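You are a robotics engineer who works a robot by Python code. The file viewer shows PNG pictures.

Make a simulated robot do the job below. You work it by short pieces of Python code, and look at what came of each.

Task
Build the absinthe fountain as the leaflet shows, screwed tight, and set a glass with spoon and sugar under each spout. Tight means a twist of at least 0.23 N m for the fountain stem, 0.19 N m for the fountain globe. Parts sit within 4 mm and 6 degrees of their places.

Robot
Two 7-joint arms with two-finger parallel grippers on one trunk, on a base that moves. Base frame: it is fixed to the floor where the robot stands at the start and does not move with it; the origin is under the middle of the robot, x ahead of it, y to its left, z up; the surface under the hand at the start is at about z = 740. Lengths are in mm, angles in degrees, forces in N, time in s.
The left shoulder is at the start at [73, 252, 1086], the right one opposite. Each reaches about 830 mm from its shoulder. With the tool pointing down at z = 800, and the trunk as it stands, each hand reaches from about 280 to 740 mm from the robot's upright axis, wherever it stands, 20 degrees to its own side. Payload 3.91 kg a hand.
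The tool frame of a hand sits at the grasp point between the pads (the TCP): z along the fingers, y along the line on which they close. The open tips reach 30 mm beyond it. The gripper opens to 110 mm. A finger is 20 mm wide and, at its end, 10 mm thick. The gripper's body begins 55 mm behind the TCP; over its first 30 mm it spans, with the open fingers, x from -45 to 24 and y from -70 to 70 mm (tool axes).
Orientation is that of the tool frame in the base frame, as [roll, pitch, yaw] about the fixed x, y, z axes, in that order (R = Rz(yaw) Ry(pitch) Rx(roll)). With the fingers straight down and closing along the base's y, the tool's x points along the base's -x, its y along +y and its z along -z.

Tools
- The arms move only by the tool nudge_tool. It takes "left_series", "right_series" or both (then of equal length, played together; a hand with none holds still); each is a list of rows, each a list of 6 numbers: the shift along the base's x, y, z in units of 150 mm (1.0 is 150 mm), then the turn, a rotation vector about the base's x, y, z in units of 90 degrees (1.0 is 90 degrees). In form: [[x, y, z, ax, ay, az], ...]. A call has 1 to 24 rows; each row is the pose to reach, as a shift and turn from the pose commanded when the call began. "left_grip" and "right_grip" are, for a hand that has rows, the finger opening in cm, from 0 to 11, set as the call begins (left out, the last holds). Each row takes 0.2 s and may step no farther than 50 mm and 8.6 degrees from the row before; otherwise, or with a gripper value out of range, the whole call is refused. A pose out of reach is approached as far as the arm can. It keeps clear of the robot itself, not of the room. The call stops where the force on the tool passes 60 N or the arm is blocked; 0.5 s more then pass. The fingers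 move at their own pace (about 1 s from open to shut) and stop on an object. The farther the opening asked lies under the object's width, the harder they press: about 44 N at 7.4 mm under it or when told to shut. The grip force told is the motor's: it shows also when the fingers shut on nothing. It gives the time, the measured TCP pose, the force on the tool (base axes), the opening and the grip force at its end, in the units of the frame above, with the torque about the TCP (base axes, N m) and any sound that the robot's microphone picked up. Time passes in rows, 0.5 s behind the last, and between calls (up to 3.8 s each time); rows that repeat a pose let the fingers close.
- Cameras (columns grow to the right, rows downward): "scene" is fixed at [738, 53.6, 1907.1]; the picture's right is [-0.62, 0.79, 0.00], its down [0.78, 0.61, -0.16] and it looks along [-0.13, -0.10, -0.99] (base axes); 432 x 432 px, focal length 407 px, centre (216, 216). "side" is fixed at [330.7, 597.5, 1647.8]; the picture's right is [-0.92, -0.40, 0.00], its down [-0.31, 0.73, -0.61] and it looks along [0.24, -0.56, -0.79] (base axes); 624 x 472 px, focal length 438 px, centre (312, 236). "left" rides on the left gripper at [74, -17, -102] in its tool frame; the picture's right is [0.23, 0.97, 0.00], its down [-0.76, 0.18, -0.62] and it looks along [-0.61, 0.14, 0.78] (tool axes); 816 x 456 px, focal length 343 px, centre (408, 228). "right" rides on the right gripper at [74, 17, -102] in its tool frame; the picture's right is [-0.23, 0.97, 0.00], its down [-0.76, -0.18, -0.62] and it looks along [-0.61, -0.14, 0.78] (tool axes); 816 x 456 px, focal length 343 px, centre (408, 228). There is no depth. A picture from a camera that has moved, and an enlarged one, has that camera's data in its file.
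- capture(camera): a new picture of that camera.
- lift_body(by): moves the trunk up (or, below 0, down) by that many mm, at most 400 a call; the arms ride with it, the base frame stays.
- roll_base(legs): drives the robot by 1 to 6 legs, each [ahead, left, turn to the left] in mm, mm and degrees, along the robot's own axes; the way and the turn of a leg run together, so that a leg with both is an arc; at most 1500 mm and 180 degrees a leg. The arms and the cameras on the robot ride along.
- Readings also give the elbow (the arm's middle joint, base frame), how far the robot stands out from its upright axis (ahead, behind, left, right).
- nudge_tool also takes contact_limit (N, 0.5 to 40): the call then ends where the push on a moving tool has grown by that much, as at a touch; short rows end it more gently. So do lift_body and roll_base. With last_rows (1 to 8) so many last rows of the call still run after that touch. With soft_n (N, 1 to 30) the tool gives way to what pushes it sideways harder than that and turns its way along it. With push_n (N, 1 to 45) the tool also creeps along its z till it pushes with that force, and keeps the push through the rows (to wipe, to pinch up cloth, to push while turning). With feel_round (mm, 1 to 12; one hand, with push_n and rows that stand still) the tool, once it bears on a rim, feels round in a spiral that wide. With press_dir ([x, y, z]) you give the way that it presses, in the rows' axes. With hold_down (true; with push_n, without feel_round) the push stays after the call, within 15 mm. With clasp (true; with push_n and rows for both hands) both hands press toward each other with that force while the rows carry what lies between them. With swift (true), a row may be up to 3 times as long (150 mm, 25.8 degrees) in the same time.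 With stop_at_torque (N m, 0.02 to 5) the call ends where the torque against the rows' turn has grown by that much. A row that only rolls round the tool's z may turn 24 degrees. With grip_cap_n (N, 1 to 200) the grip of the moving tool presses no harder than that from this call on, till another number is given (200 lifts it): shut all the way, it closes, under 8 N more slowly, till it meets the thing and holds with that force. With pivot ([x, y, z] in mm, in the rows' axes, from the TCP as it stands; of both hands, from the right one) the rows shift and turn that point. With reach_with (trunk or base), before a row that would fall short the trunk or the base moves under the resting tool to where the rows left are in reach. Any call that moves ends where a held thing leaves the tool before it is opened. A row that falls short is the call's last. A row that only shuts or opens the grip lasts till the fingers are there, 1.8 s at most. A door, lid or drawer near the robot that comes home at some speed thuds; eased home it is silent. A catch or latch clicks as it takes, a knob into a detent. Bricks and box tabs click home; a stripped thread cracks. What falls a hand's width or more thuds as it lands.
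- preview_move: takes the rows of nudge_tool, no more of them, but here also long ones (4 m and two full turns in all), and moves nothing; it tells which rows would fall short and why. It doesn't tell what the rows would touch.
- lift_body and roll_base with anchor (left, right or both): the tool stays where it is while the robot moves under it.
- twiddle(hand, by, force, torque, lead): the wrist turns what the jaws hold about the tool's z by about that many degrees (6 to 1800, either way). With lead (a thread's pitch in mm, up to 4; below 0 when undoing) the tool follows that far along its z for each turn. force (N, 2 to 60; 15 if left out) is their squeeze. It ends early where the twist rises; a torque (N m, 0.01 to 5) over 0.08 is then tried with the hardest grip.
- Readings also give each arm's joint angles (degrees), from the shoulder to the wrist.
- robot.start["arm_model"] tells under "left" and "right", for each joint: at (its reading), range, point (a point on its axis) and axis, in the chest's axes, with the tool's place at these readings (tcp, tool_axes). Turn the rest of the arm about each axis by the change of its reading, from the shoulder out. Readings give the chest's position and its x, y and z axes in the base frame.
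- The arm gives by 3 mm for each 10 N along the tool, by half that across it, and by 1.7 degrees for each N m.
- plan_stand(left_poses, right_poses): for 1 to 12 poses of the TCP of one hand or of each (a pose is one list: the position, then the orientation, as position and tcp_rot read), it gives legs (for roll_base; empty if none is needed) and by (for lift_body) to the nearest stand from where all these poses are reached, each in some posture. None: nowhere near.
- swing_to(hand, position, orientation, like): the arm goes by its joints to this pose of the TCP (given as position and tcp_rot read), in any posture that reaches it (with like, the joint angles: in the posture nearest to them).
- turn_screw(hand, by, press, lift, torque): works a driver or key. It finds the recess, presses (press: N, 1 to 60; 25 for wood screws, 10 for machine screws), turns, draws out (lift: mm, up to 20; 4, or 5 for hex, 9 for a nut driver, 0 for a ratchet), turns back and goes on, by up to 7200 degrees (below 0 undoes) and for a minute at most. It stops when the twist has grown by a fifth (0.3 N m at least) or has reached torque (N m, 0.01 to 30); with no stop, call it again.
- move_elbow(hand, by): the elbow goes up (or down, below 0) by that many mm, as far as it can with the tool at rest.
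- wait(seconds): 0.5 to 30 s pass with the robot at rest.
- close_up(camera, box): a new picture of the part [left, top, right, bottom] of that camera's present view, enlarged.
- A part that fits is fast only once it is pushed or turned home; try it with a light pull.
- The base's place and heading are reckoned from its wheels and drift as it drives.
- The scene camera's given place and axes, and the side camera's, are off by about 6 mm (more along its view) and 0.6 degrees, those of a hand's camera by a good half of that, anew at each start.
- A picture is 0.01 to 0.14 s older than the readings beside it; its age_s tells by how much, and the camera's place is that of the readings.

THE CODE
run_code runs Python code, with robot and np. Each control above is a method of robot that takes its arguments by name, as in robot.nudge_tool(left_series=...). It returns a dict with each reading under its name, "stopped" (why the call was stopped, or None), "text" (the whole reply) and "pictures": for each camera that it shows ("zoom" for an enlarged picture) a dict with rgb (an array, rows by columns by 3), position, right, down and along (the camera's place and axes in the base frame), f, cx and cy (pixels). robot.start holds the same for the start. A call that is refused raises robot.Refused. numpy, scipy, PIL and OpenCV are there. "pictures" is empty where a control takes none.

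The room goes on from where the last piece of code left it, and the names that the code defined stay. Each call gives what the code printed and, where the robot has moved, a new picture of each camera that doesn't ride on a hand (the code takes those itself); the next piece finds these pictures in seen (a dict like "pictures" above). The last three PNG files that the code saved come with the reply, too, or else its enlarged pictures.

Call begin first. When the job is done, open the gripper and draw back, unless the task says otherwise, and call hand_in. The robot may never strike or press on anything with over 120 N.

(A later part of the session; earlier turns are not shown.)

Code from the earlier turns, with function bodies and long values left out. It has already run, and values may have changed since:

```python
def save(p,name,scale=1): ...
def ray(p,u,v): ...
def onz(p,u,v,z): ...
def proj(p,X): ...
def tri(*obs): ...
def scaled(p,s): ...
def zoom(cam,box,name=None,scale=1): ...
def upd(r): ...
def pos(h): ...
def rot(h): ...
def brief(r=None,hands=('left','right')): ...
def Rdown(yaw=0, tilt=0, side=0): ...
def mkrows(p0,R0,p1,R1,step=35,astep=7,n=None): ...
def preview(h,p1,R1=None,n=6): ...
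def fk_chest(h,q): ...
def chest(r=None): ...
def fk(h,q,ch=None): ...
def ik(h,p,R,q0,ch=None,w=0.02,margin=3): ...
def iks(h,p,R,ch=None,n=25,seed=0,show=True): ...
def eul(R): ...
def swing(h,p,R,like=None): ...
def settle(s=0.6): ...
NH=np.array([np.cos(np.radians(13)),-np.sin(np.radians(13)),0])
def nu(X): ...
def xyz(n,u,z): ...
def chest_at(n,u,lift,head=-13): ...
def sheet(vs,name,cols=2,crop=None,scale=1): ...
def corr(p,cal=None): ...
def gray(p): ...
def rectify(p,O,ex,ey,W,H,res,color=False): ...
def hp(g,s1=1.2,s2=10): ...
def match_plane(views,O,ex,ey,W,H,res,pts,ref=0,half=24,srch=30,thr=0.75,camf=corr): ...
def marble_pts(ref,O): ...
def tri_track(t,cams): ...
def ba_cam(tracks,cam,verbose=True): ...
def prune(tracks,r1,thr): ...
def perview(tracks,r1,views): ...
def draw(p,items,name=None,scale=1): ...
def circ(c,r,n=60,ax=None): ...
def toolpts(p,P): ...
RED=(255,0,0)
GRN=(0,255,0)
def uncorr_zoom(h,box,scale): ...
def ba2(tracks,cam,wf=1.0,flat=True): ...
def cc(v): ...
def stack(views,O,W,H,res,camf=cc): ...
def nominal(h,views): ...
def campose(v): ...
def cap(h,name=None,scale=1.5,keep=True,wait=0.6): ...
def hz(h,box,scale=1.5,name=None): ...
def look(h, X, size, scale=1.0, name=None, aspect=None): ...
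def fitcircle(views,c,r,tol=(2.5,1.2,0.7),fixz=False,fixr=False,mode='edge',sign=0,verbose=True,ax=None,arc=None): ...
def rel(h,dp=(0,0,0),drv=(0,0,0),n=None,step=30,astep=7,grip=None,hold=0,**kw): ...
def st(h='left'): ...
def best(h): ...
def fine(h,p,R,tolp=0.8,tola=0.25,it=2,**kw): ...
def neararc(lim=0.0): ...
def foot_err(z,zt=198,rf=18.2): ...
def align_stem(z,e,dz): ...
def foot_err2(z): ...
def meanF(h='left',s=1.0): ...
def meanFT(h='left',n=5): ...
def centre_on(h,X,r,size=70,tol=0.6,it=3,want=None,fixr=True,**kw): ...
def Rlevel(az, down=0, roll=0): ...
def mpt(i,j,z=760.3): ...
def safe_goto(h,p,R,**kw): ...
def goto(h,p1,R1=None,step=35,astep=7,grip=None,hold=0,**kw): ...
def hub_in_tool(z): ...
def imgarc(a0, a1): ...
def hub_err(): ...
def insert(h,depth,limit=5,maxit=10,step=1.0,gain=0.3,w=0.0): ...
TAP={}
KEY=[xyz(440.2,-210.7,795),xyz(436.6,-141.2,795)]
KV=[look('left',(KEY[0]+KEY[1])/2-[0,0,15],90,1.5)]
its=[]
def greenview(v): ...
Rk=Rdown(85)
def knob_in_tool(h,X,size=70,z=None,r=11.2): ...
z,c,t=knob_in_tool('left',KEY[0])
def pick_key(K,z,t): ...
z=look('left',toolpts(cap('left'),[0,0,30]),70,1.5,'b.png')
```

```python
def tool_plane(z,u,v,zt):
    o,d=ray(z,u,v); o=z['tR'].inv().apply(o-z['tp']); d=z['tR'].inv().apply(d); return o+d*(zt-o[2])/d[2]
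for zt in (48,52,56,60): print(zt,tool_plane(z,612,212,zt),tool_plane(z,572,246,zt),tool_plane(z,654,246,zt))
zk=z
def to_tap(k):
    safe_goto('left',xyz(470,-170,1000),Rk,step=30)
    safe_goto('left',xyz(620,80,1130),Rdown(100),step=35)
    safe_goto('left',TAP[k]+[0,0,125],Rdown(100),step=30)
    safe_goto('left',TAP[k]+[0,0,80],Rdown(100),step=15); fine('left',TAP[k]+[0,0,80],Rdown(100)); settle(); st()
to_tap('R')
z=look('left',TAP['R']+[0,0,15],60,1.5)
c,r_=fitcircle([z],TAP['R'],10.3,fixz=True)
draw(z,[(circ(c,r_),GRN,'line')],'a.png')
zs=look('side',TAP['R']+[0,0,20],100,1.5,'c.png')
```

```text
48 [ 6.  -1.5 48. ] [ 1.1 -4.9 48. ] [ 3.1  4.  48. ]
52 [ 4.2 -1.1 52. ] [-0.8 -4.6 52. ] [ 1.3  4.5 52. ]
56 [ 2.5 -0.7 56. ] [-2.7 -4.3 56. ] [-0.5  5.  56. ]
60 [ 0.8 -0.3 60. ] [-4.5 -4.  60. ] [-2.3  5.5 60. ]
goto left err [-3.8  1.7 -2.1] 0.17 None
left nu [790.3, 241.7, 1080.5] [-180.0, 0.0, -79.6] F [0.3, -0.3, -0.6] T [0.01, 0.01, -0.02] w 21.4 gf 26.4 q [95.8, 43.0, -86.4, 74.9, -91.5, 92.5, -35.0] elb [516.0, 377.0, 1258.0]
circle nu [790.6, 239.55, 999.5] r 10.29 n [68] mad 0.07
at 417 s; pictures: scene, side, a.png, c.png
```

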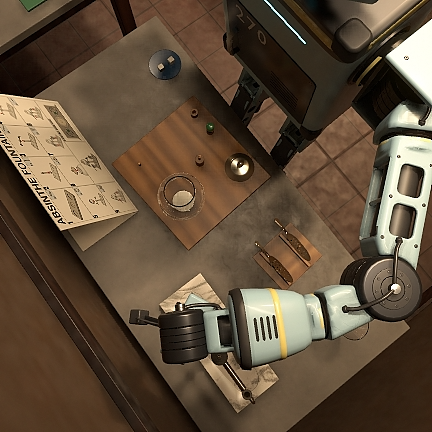

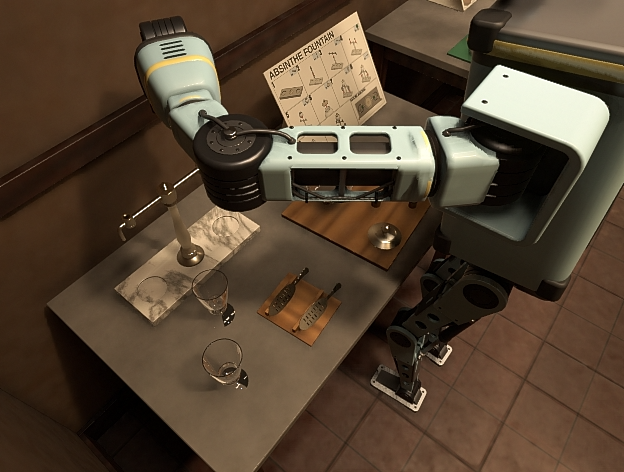

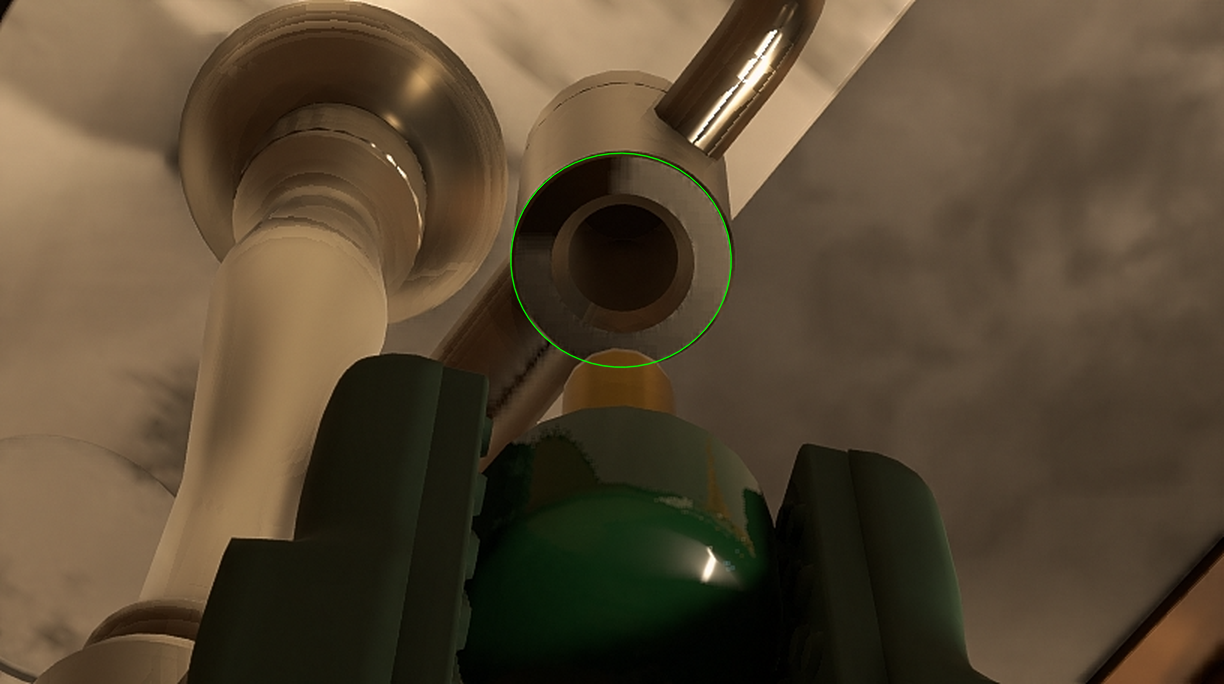

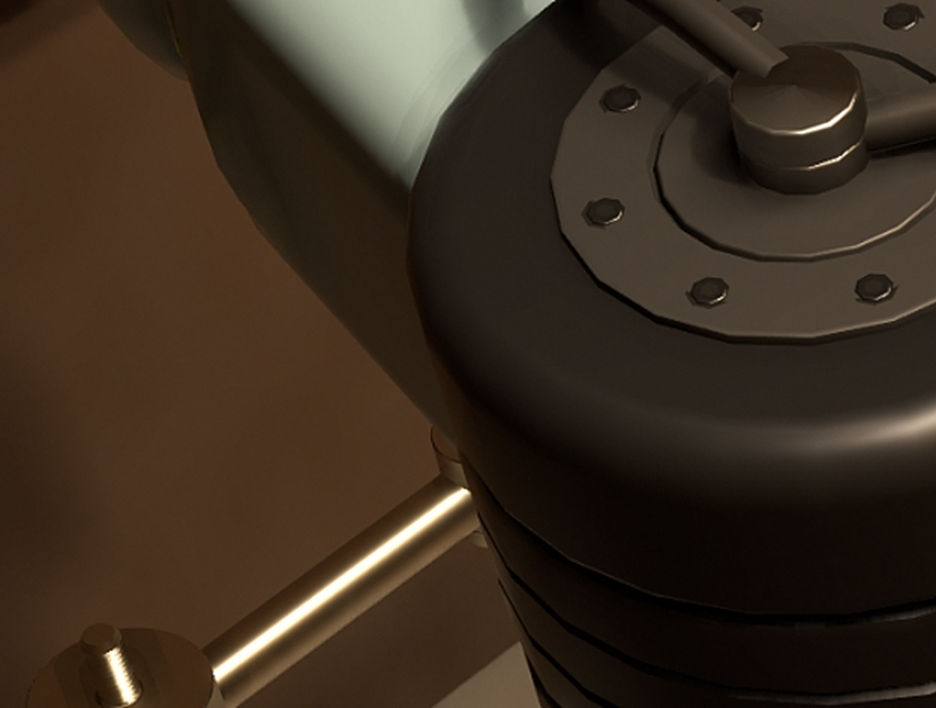

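```python
def tap_err(k,tip):
    settle(); z=look('left',TAP[k]+[0,0,15],60,1.5)
    c,r_=fitcircle([z],TAP[k],10.3,fixz=True,fixr=True,arc=imgarc(-25,205),verbose=False)
    b=toolpts(z,tip); print('tap',nu(c),'plug',nu(b),'err',nu(c-b))
    draw(z,[(circ(c,10.3),GRN,'line'),(circ(b,4.5),RED,'line')],'a.png'); return c-b
tip=[-1.0,0.1,53]
e=tap_err('R',tip); rel('left',np.r_[e[:2],e[2]+9],step=6); e=tap_err('R',tip)
if np.linalg.norm(e[:2])>0.6: rel('left',np.r_[e[:2]*0.8,-1],hold=1); e=tap_err('R',tip)
r=rel('left',[0,0,e[2]-8],n=16,contact_limit=3); print(meanF()); st()
z=look('left',TAP['R']+[0,0,15],60,1.5,'b.png')
```

```text
tap [790.6 239.5 999.5] plug [ 789.9  240.7 1026.5] err [  0.8  -1.1 -27. ]
tap [790.3 240.4 999.5] plug [ 790.7  240.5 1010.1] err [ -0.4  -0.1 -10.6]
[ 0.1  0.7 -0. ]
left nu [790.1, 239.3, 1043.6] [-179.9, 0.0, -79.6] F [-0.4, 1.4, -0.2] T [0.05, 0.02, 0.02] w 21.4 gf 26.4 q [92.4, 42.8, -87.2, 74.8, -93.1, 88.8, -34.8] elb [511.0, 376.0, 1239.0]
at 424 s; pictures: scene, side, a.png, b.png
```

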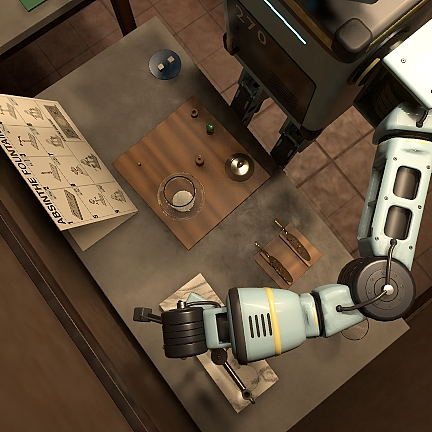

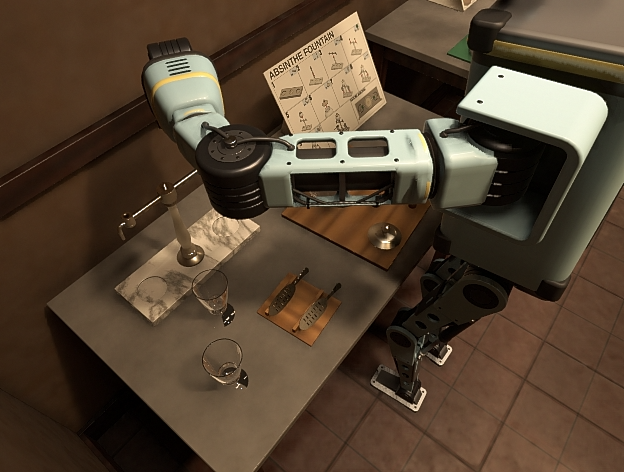

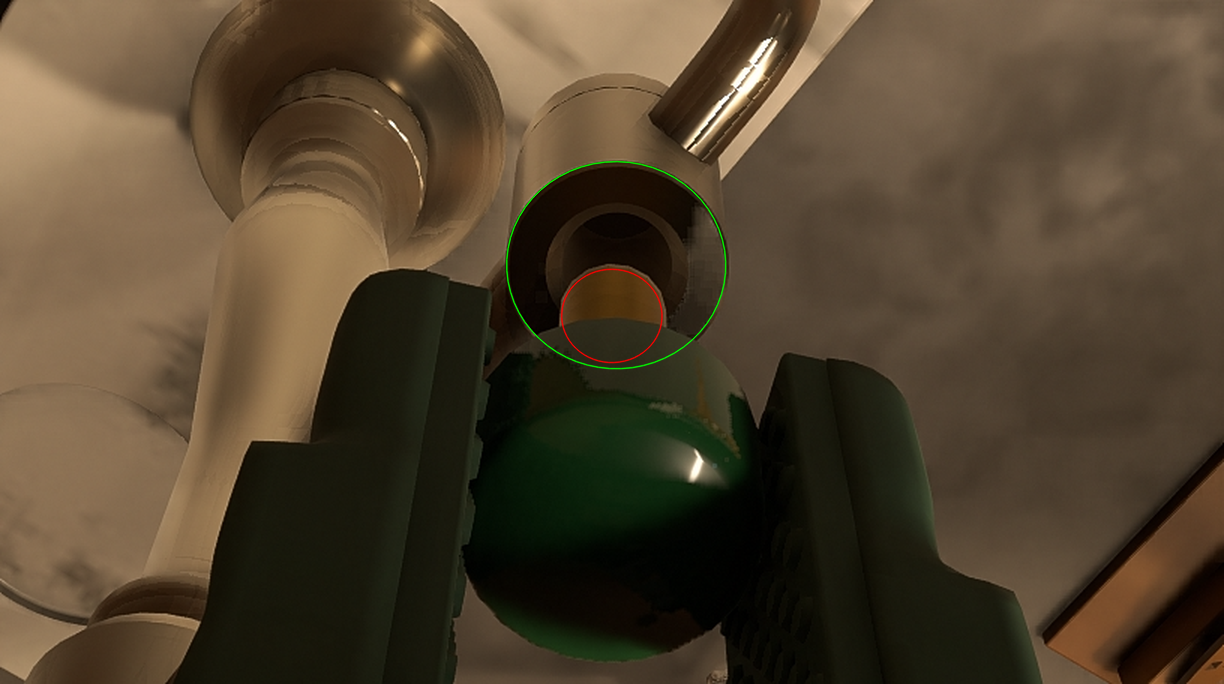

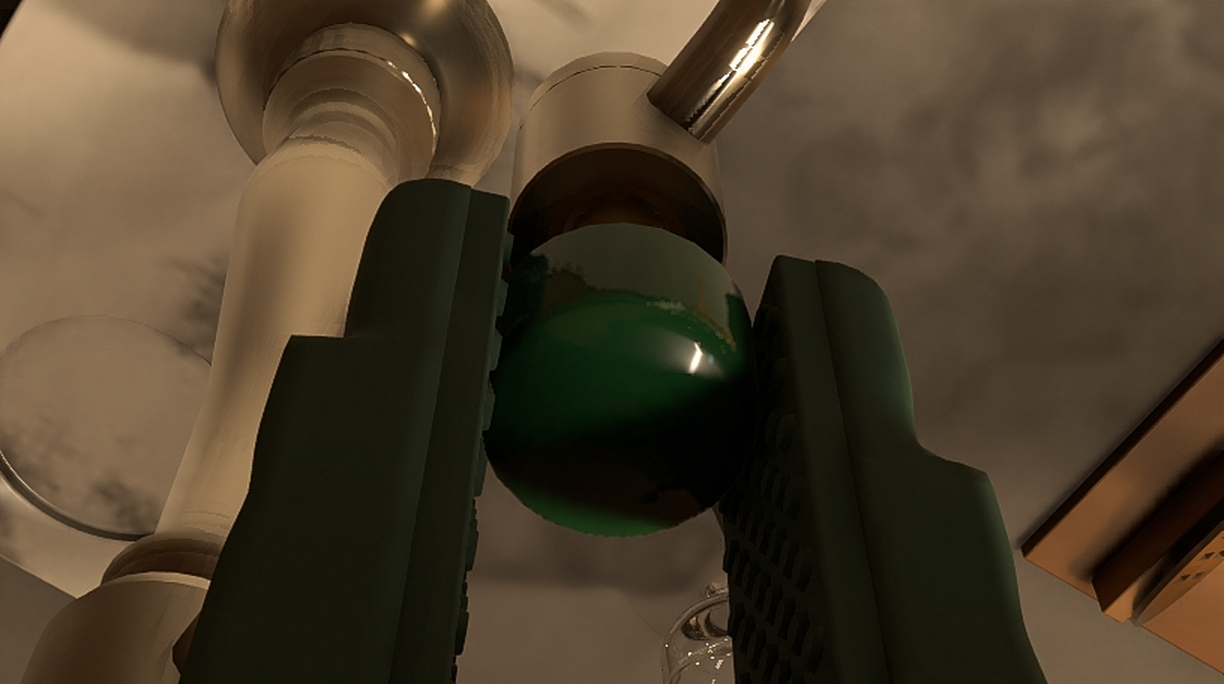

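```python
r=rel('left',[0,0,-14],n=20,contact_limit=3); print(meanF()); st()
for i in range(6):
    rel('left',[0,0,-0.8],n=2); F=meanF(); print(nu(best('left')[0]),F)
    if F[2]>8: break
z=look('left',TAP['R']+[0,0,15],60,1.5,'b.png')
```

```text
STOP: stopped in row 20 (left hand): the force on the tool changed by as much as was asked; the commanded pose now lies on the row's line, as far along as the tool got
[ 0.1 -0.4  0.8]
left nu [790.1, 239.2, 1032.3] [-179.7, 0.0, -79.9] F [0.6, -0.3, 0.8] T [0.0, -0.01, -0.01] w 21.4 gf 25.1 q [91.3, 42.9, -87.4, 74.9, -93.8, 87.6, -34.9] elb [510.0, 376.0, 1235.0]
[ 790.1  239.7 1031.8] [ 0.4 -0.3  0.8]
[ 790.1  239.5 1031.4] [ 0.3 -0.3  1.9]
[ 788.7  238.9 1030.2] [ 0.2 -1.1  2.5]
[ 789.4  238.9 1030. ] [ 0.1 -0.6  2.1]
[ 790.9  239.4 1029.7] [-0.7 -1.4  2.4]
[ 789.5  239.5 1028.4] [ 0.4 -1.1  3.3]
at 442 s; pictures: scene, side, b.png
```

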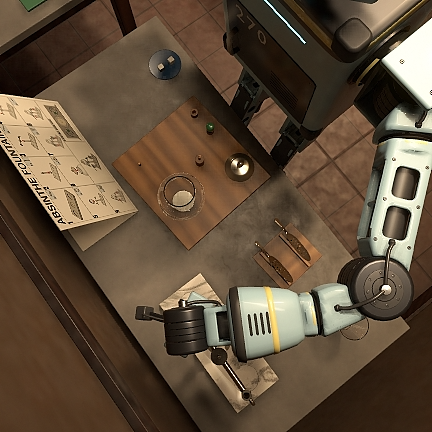

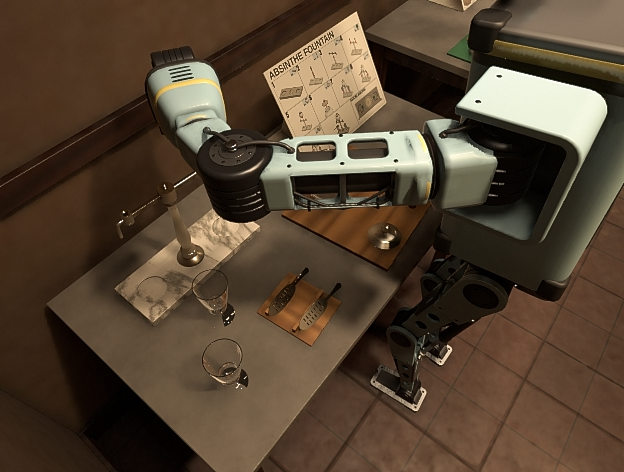

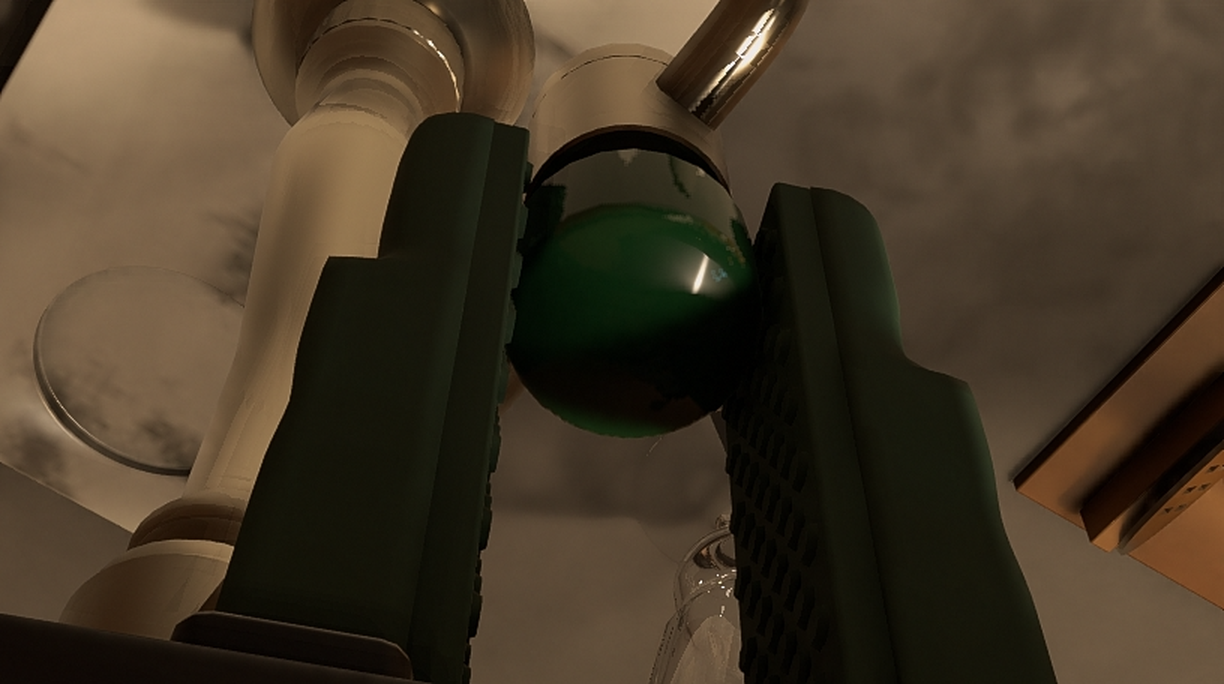

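```python
def depth_of(z,u,v,r,ax=(-1,0.1)):
    zs=np.arange(10,80,0.1); d=[np.hypot(*(tool_plane(z,u,v,a)[:2]-ax))-r for a in zs]
    i=np.where(np.diff(np.sign(d)))[0]; return zs[i]
print('tap top',depth_of(z,630,131,10.3),'knob bottom',depth_of(z,630,149,11.4))
for i in range(7):
    rel('left',[0,0,1.5],n=2); F=meanF(); print(nu(best('left')[0]),F)
    if i in(3,6): 
        zz=look('left',toolpts(cap('left'),[0,0,30]),50,1.5,'ab'[i//6]+'.png'); 
        if i==3: za=zz
zb=zz
zs=look('side',TAP['L']+[0,0,0],120,1.2)
draw(zs,[(circ(TAP['L'],10.3),GRN,'line')],'c.png');
```

```text
tap top [35.8] knob bottom [29.6 77.8]
[ 790.2  239.1 1029.4] [-0.6 -1.7  0.4]
[ 790.8  239.5 1030. ] [-0.5 -1.2 -0.4]
[ 790.5  241.2 1032. ] [-0.2  0.9 -0.6]
[ 790.4  241.1 1032. ] [-0.1  0.9 -0.5]
[ 791.4  240.6 1033.6] [-0.4  0.7 -0.5]
[ 790.7  239.8 1035. ] [-0.1  0.8 -1.6]
[ 791.2  239.8 1036.5] [ 0.6  2.2 -2. ]
at 459 s; pictures: scene, side, a.png, b.png, c.png
```

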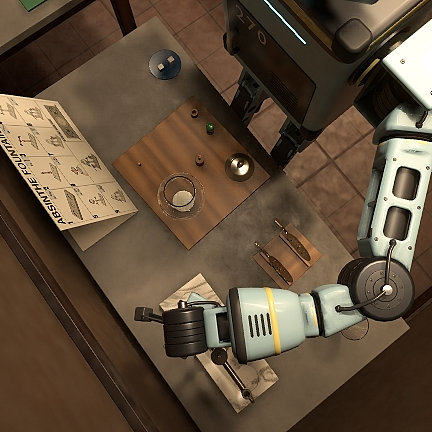

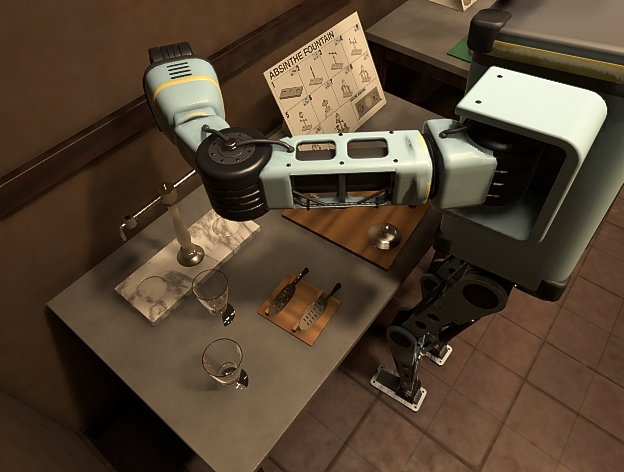

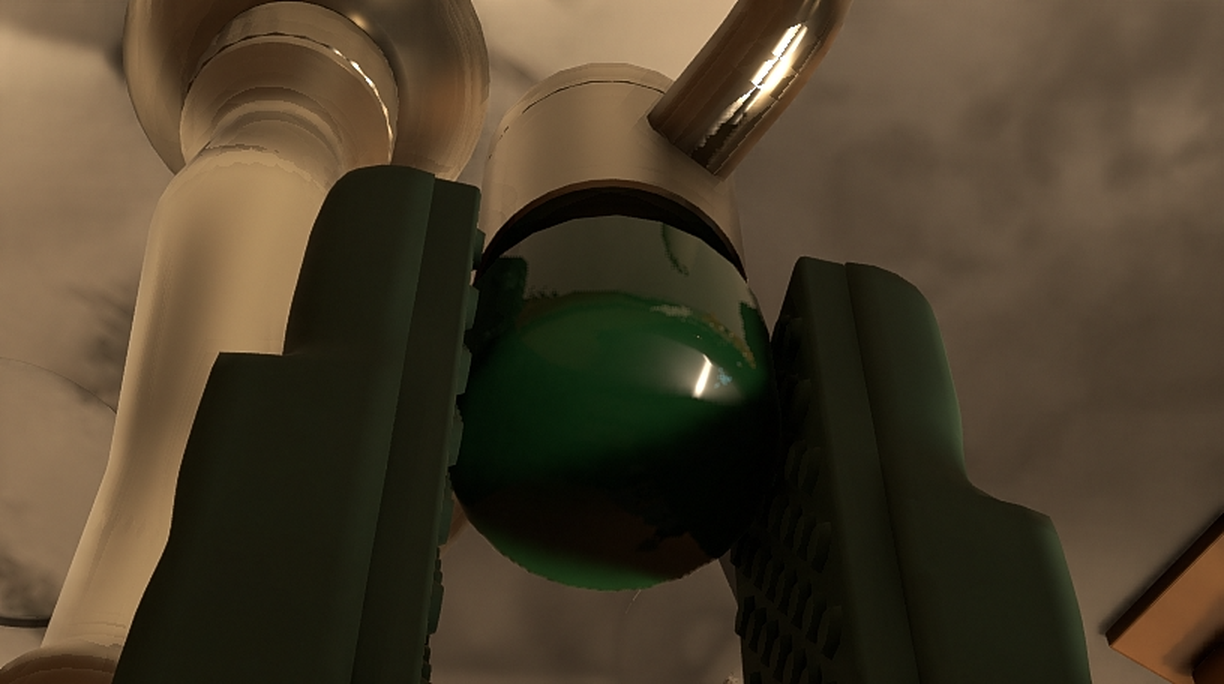

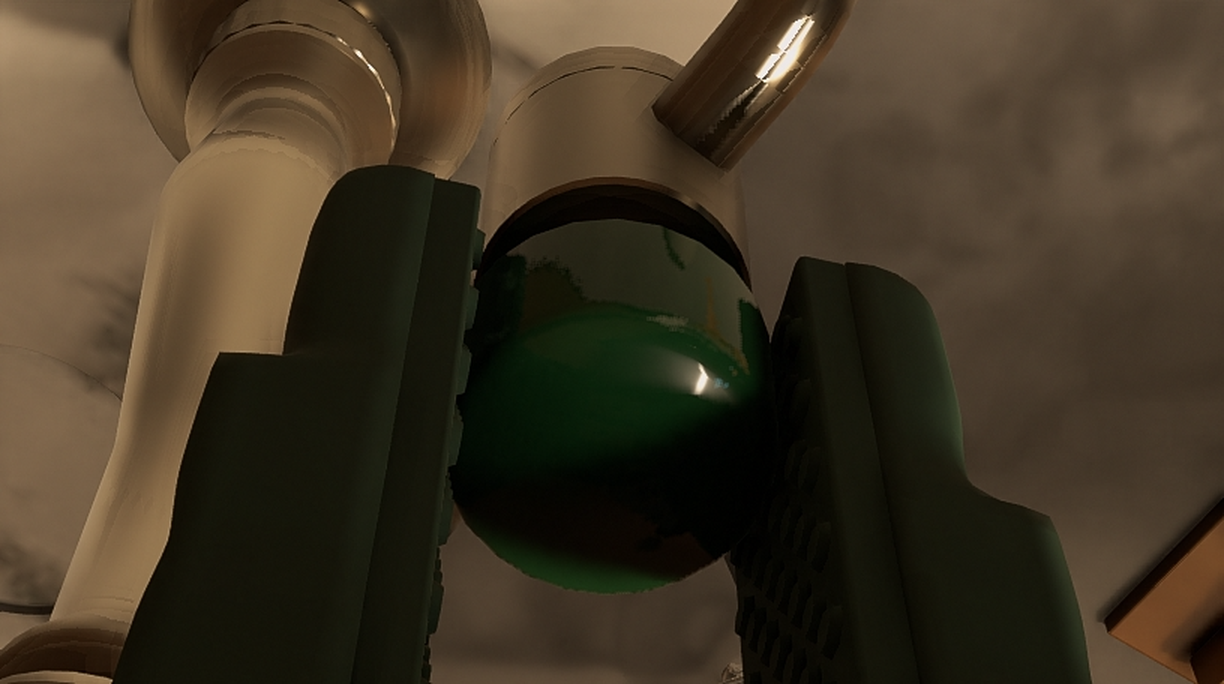

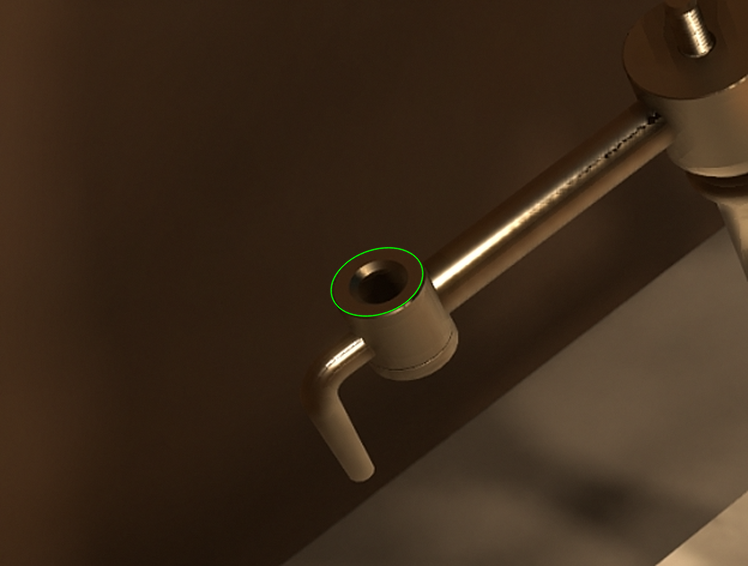

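```python
def shot(name=None):
    v=cap('left',keep=False); return look('left',toolpts(v,[0,0,30]),50,1.5,name)
rel('left',[0,0,-2.5],n=3); print(nu(best('left')[0]),meanF()); z1_=shot('a.png')
tot=0
for i in range(16):
    r=rel('left',[0,0,-1.2],n=2); tot+=1.2; F=meanF(); print(nu(best('left')[0]),F,[k for k in r if 'sound' in k.lower() or 'hear' in k.lower()])
    if F[2]>11: break
rel('left',[0,0,tot],n=8); print(nu(best('left')[0]),meanF()); z2_=shot('b.png')
```

```text
[ 790.1  239.8 1034.2] [ 0.5  0.1 -0.2]
[ 790.8  240.  1034.1] [ 0.6 -0.7  1.4] []
[ 791.2  240.  1032.5] [0.5 0.  2.1] []
[ 790.8  238.3 1032.7] [-0. -0.  2.] []
[ 790.6  238.9 1030.5] [ 0.1 -0.2  2.8] []
[ 792.1  239.5 1029.8] [ 0.1 -0.6  2.7] []
[ 791.1  238.7 1028.4] [-0.3 -2.   3.3] []
[ 791.1  238.5 1028.2] [-0.2 -2.1  5.7] []
[ 791.   239.  1028.6] [ 0.7 -0.5  7.7] []
[ 791.   238.9 1028.8] [ 0.5 -0.1  9.5] []
[ 791.   239.  1028.8] [0.2 0.1 9.3] []
[ 790.7  239.  1028.8] [ 0.4  0.3 10.9] []
[ 791.   239.2 1028.8] [-0.4 -0.5 14.5] []
[ 789.6  240.3 1035.8] [ 0.3  0.7 -0.9]
at 493 s; pictures: scene, side, a.png, b.png
```

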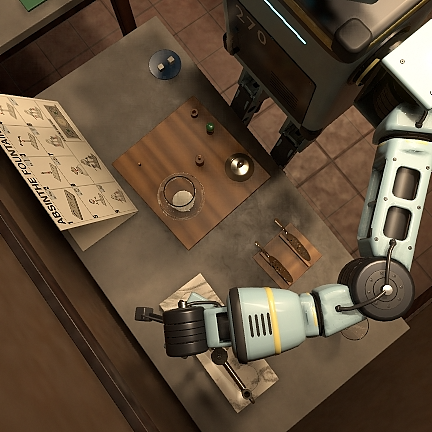

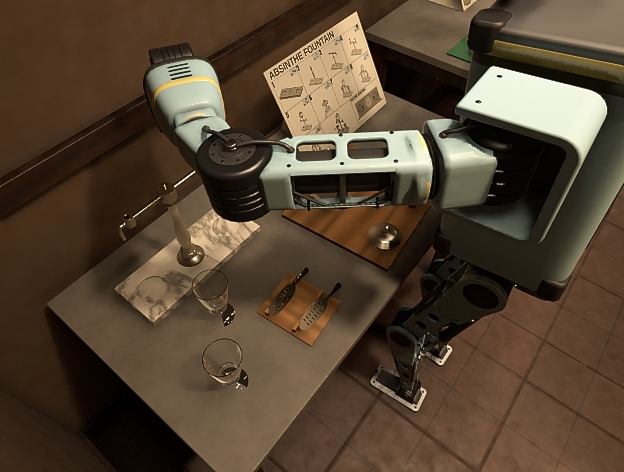

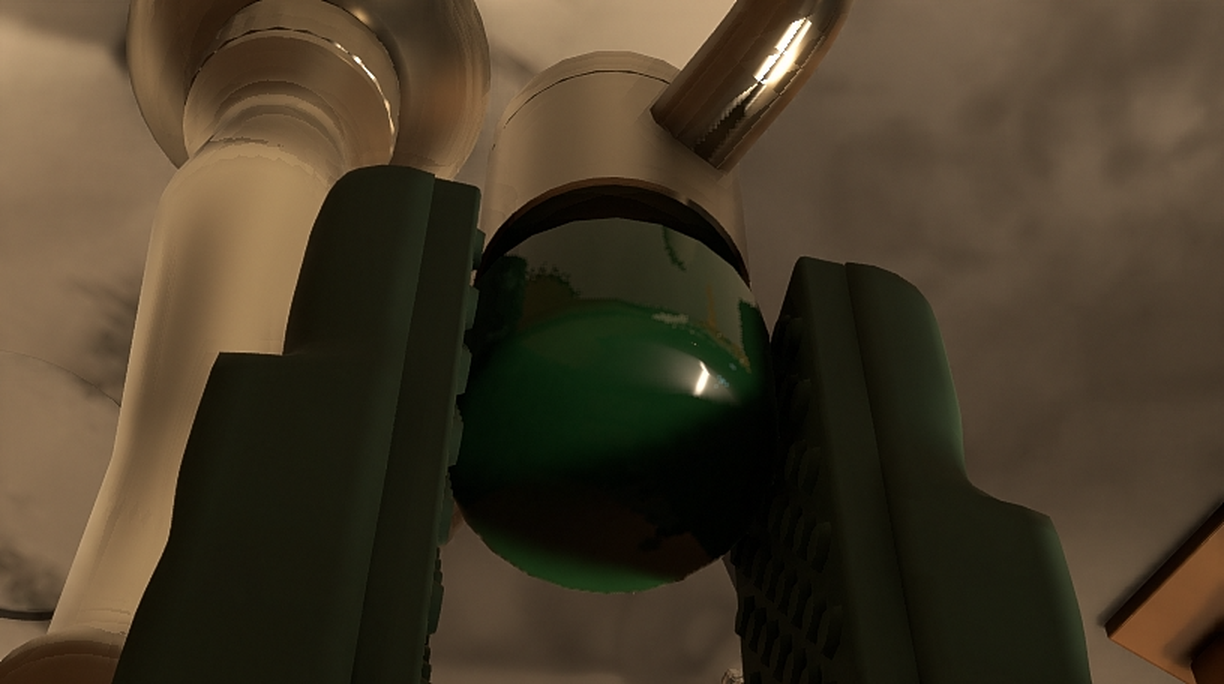

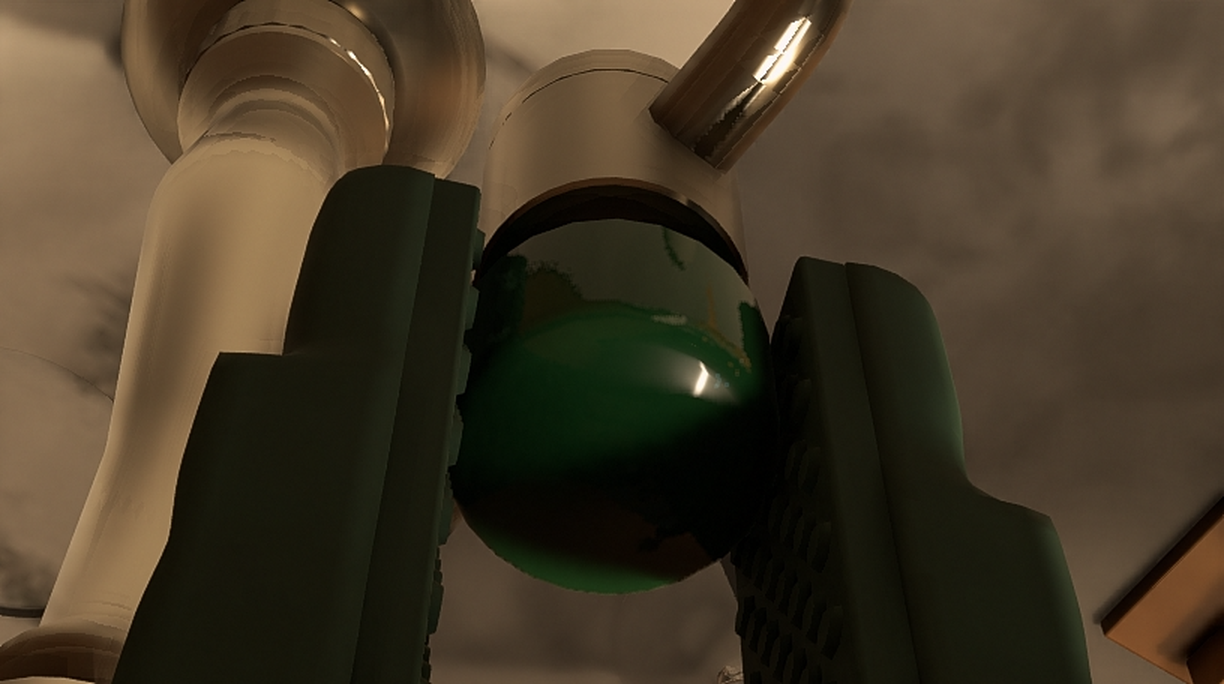

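```python
rel('left',[0,0,-1.2],n=2); print(meanF())
rel('left',grip=4.5,hold=4); rel('left',[0,0,90],step=15)
safe_goto('left',xyz(620,80,1130),Rdown(100))
safe_goto('left',xyz(470,-140,1000),Rk,step=30)
safe_goto('left',KEY[1]*[1,1,0]+[0,0,792.6+45],Rk,step=20); fine('left',KEY[1]*[1,1,0]+[0,0,792.6+45],Rk)
KEY[1][2]=792.6
z,c,t=knob_in_tool('left',KEY[1]); st()
zs=look('side',TAP['R']+[0,0,0],100,1.5,'b.png')
```

```text
[-0.3  1.2 -0.1]
knob in tool [ 1.  -1.4 44.7] nu [ 435.9 -141.7  792.6] r 11.31
left nu [434.9, -139.5, 836.9] [179.9, -0.1, -95.3] F [-0.4, -0.3, 0.1] T [-0.01, -0.01, 0.02] w 45.6 gf 0.2 q [72.2, -1.6, -114.0, 106.8, -121.1, 77.0, 34.9] elb [546.0, 135.0, 1109.0]
at 510 s; pictures: scene, side, a.png, b.png
```

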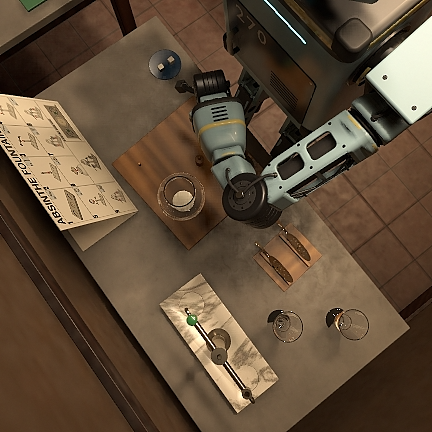

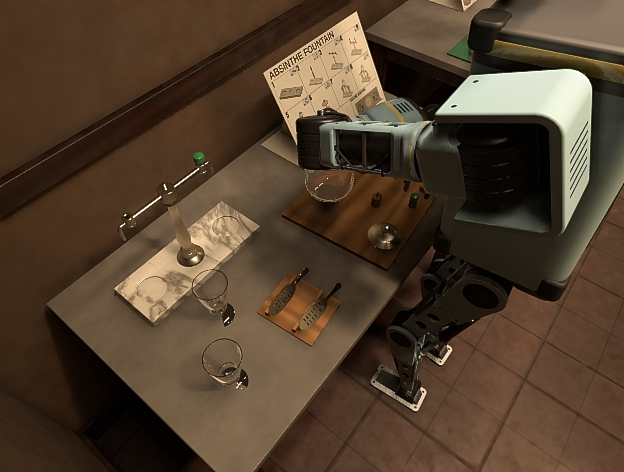

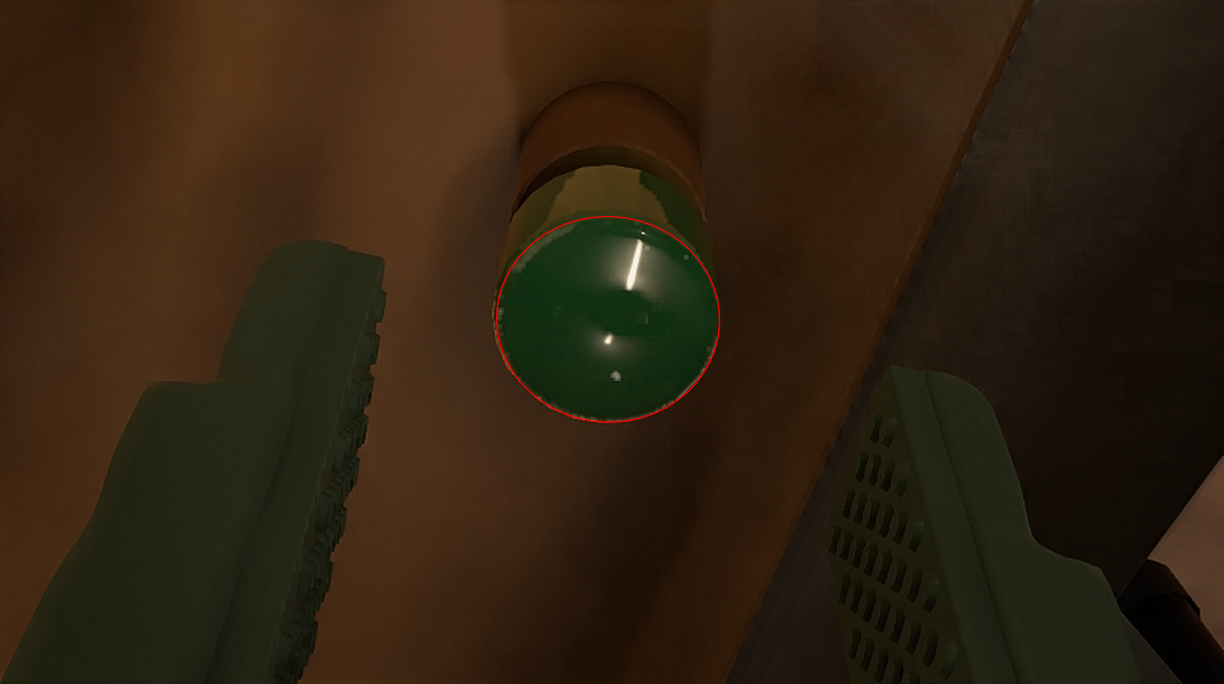

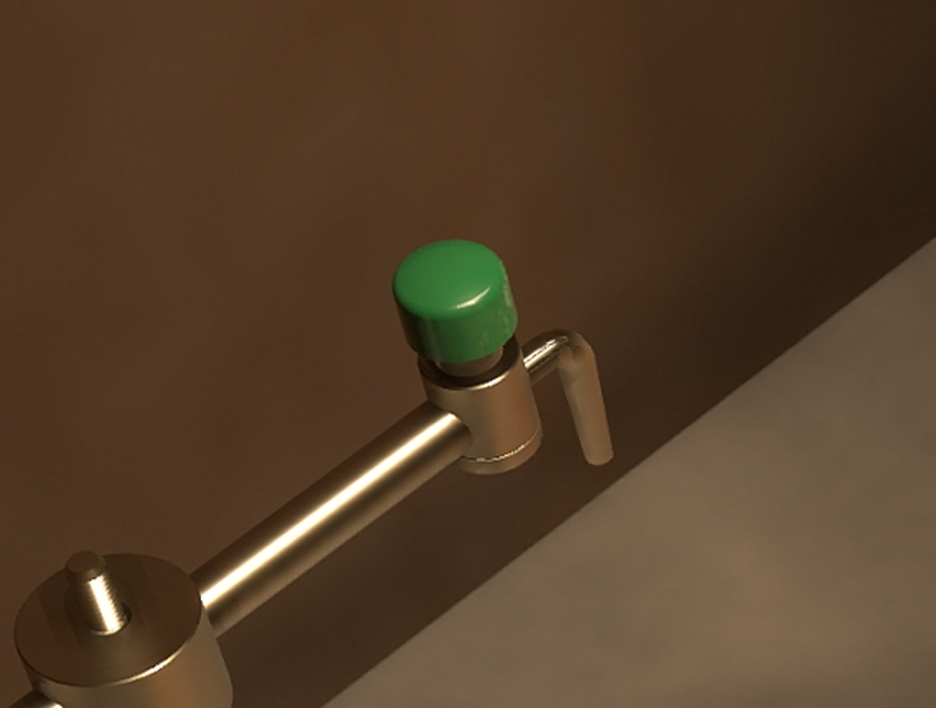

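```python
tk=pick_key(KEY[1],z,t)
to_tap('L')
tip=[tk[0],0.1,53-15.9+tk[2]]; print(tip)
e=tap_err('L',tip)
```

```text
knob in tool [ 1.   0.2 16.5] nu [ 436.  -139.4  792.6] r 11.42
knob in tool [-0.2 -0.9 14.8] nu [ 435.2 -140.7  792.6] r 11.26
[0.3 0.1 2.7]
left nu [436.2, -141.2, 807.0] [180.0, 0.0, -94.8] F [0.2, -0.5, 2.5] T [-0.01, -0.01, -0.01] w 21.4 gf 25.7 q [69.5, -2.0, -116.1, 102.5, -123.4, 74.5, 33.7] elb [535.0, 132.0, 1097.0]
[-0.2  0.3 -0.1]
[-0.1 -0.2 -0.3]
left nu [435.2, -141.8, 848.0] [-179.8, 0.0, -94.8] F [0.7, -0.4, 0.7] T [-0.02, 0.0, 0.01] w 21.4 gf 25.7 q [72.9, -1.4, -112.7, 107.9, -120.2, 78.3, 35.3] elb [548.0, 137.0, 1115.0]
goto left err [ 1.3  1.2 -4.9] 0.37 None
goto left err [-4.  -1.1  0.7] 0.25 None
left nu [797.7, 430.9, 1080.1] [179.9, 0.4, -80.5] F [0.1, 0.8, -0.6] T [0.0, -0.01, -0.02] w 21.4 gf 26.0 q [95.0, 48.9, -82.9, 49.5, -94.8, 93.6, -67.2] elb [491.0, 401.0, 1256.0]
[np.float64(-0.2002226417157443), 0.1, np.float64(51.92868679207717)]
tap [796.9 431.  999.5] plug [ 797.2  433.2 1028.1] err [ -0.3  -2.3 -28.6]
at 538 s; pictures: scene, side, a.png
```

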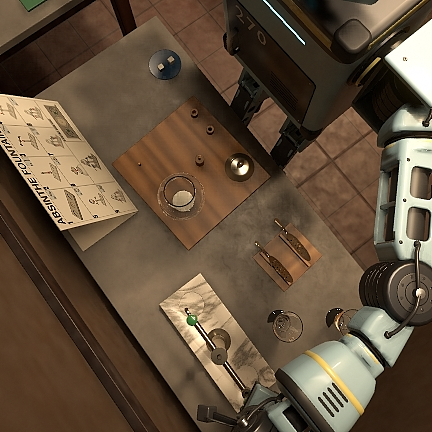

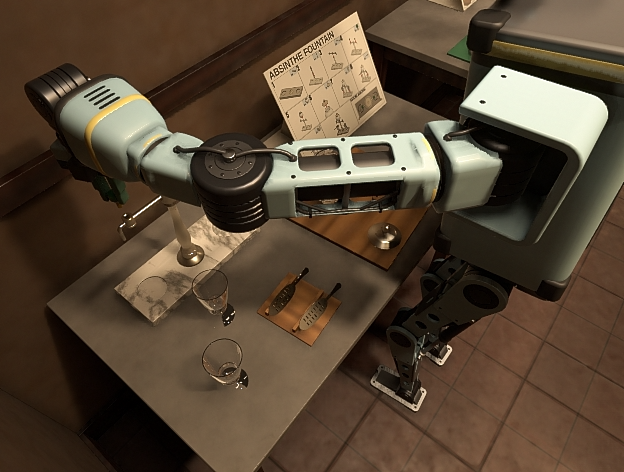

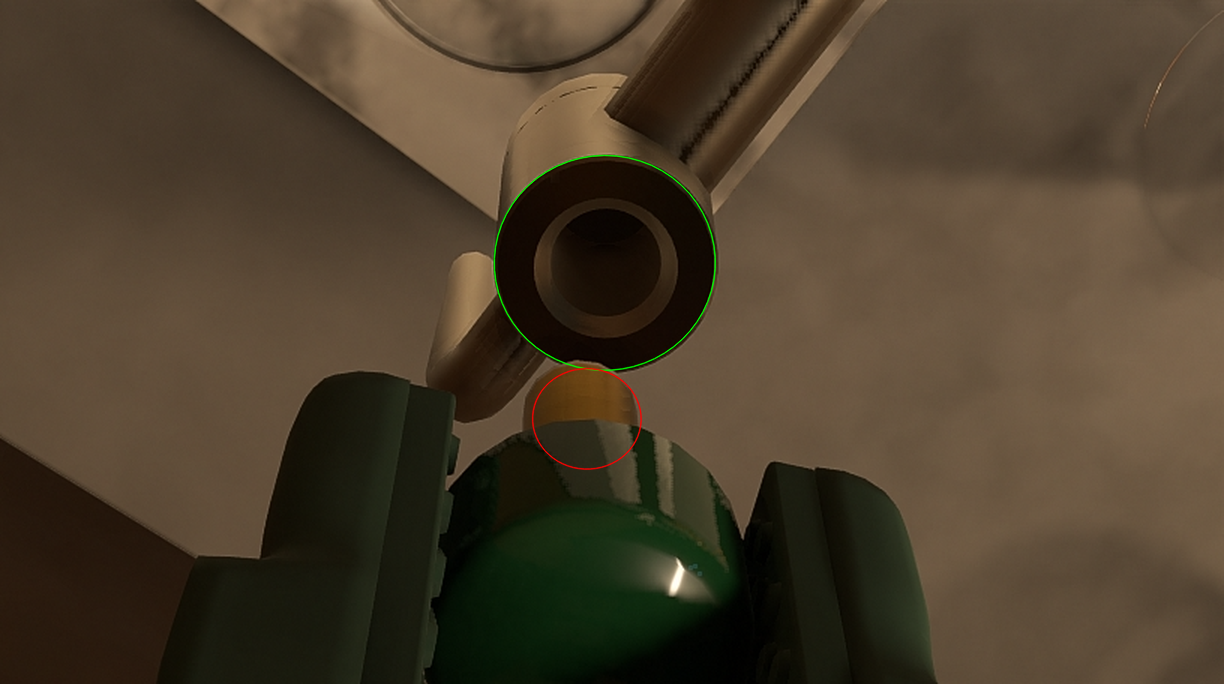

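```python
tip=[0.1,-0.4,52]
e=tap_err('L',tip); rel('left',np.r_[e[:2],e[2]+9],step=6); e=tap_err('L',tip)
for i in range(2):
    if np.linalg.norm(e[:2])>0.6: rel('left',np.r_[e[:2]*0.7,-1],hold=1); e=tap_err('L',tip)
r=rel('left',[0,0,e[2]-8],n=16,contact_limit=3); print(meanF()); st()
assert not r['stopped']
r=rel('left',[0,0,-12],n=20,contact_limit=3); print(meanF()); st()
tot=0
for i in range(14):
    r=rel('left',[0,0,-1.2],n=2); tot+=1.2; F=meanF(s=0.6); print(nu(pos('left')),F)
    if F[2]>8: break
for i in range(12):
    rel('left',[0,0,1.5],n=2); F=meanF(s=0.6); print(nu(pos('left')),F)
    if F[2]<-1.3: break
z2_=shot('b.png')
```

```text
tap [796.9 431.1 999.5] plug [ 797.8  433.2 1028.1] err [ -0.9  -2.1 -28.6]
tap [797.5 429.3 999.5] plug [ 796.8  429.3 1007.6] err [ 0.7  0.1 -8.1]
tap [797.5 429.3 999.5] plug [ 796.9  429.2 1007.7] err [ 0.6  0.1 -8.2]
tap [797.7 430.6 999.5] plug [ 797.2  430.4 1006.7] err [ 0.5  0.2 -7.2]
[ 0.2  0.  -0.1]
left nu [796.1, 429.8, 1045.3] [179.9, 0.3, -80.5] F [1.0, -0.3, -0.4] T [0.01, -0.02, 0.01] w 21.4 gf 25.3 q [91.3, 49.4, -83.0, 50.7, -94.7, 89.9, -66.5] elb [488.0, 403.0, 1239.0]
STOP: stopped in row 20 (left hand): the force on the tool changed by as much as was asked; the commanded pose now lies on the row's line, as far along as the tool got
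[0.5 1.1 1.1]
left nu [795.5, 429.3, 1032.7] [179.9, 0.4, -80.5] F [0.5, 0.6, 0.7] T [0.01, -0.01, -0.01] w 21.4 gf 25.6 q [90.0, 49.2, -83.0, 50.4, -94.8, 88.6, -66.6] elb [488.0, 402.0, 1235.0]
[ 795.5  429.1 1032. ] [0.6 2.9 2.1]
[ 795.3  429.2 1029.5] [0.7 1.4 1.3]
[ 795.3  430.  1030.7] [0.2 2.3 1.2]
[ 795.2  430.  1029.6] [1.  4.5 4.5]
[ 795.2  430.2 1029.3] [0.9 4.3 6.6]
[ 795.   431.8 1029.4] [1.6 3.7 6.3]
[ 795.3  431.9 1029.2] [0.4 5.2 8.6]
[ 795.6  431.7 1029.4] [0.8 5.5 5.1]
[ 795.8  430.6 1028.7] [0.8 4.8 4.6]
[ 795.1  431.4 1028.8] [0.6 3.5 1.8]
[ 795.1  431.2 1029.3] [0.5 2.9 1.2]
[ 795.7  429.7 1032.4] [-0.3  1.1 -0. ]
[ 796.6  430.  1034.3] [ 0.6  2.4 -0.5]
[ 794.8  429.8 1035.2] [ 0.5  1.7 -1.3]
at 570 s; pictures: scene, side, a.png, b.png
```

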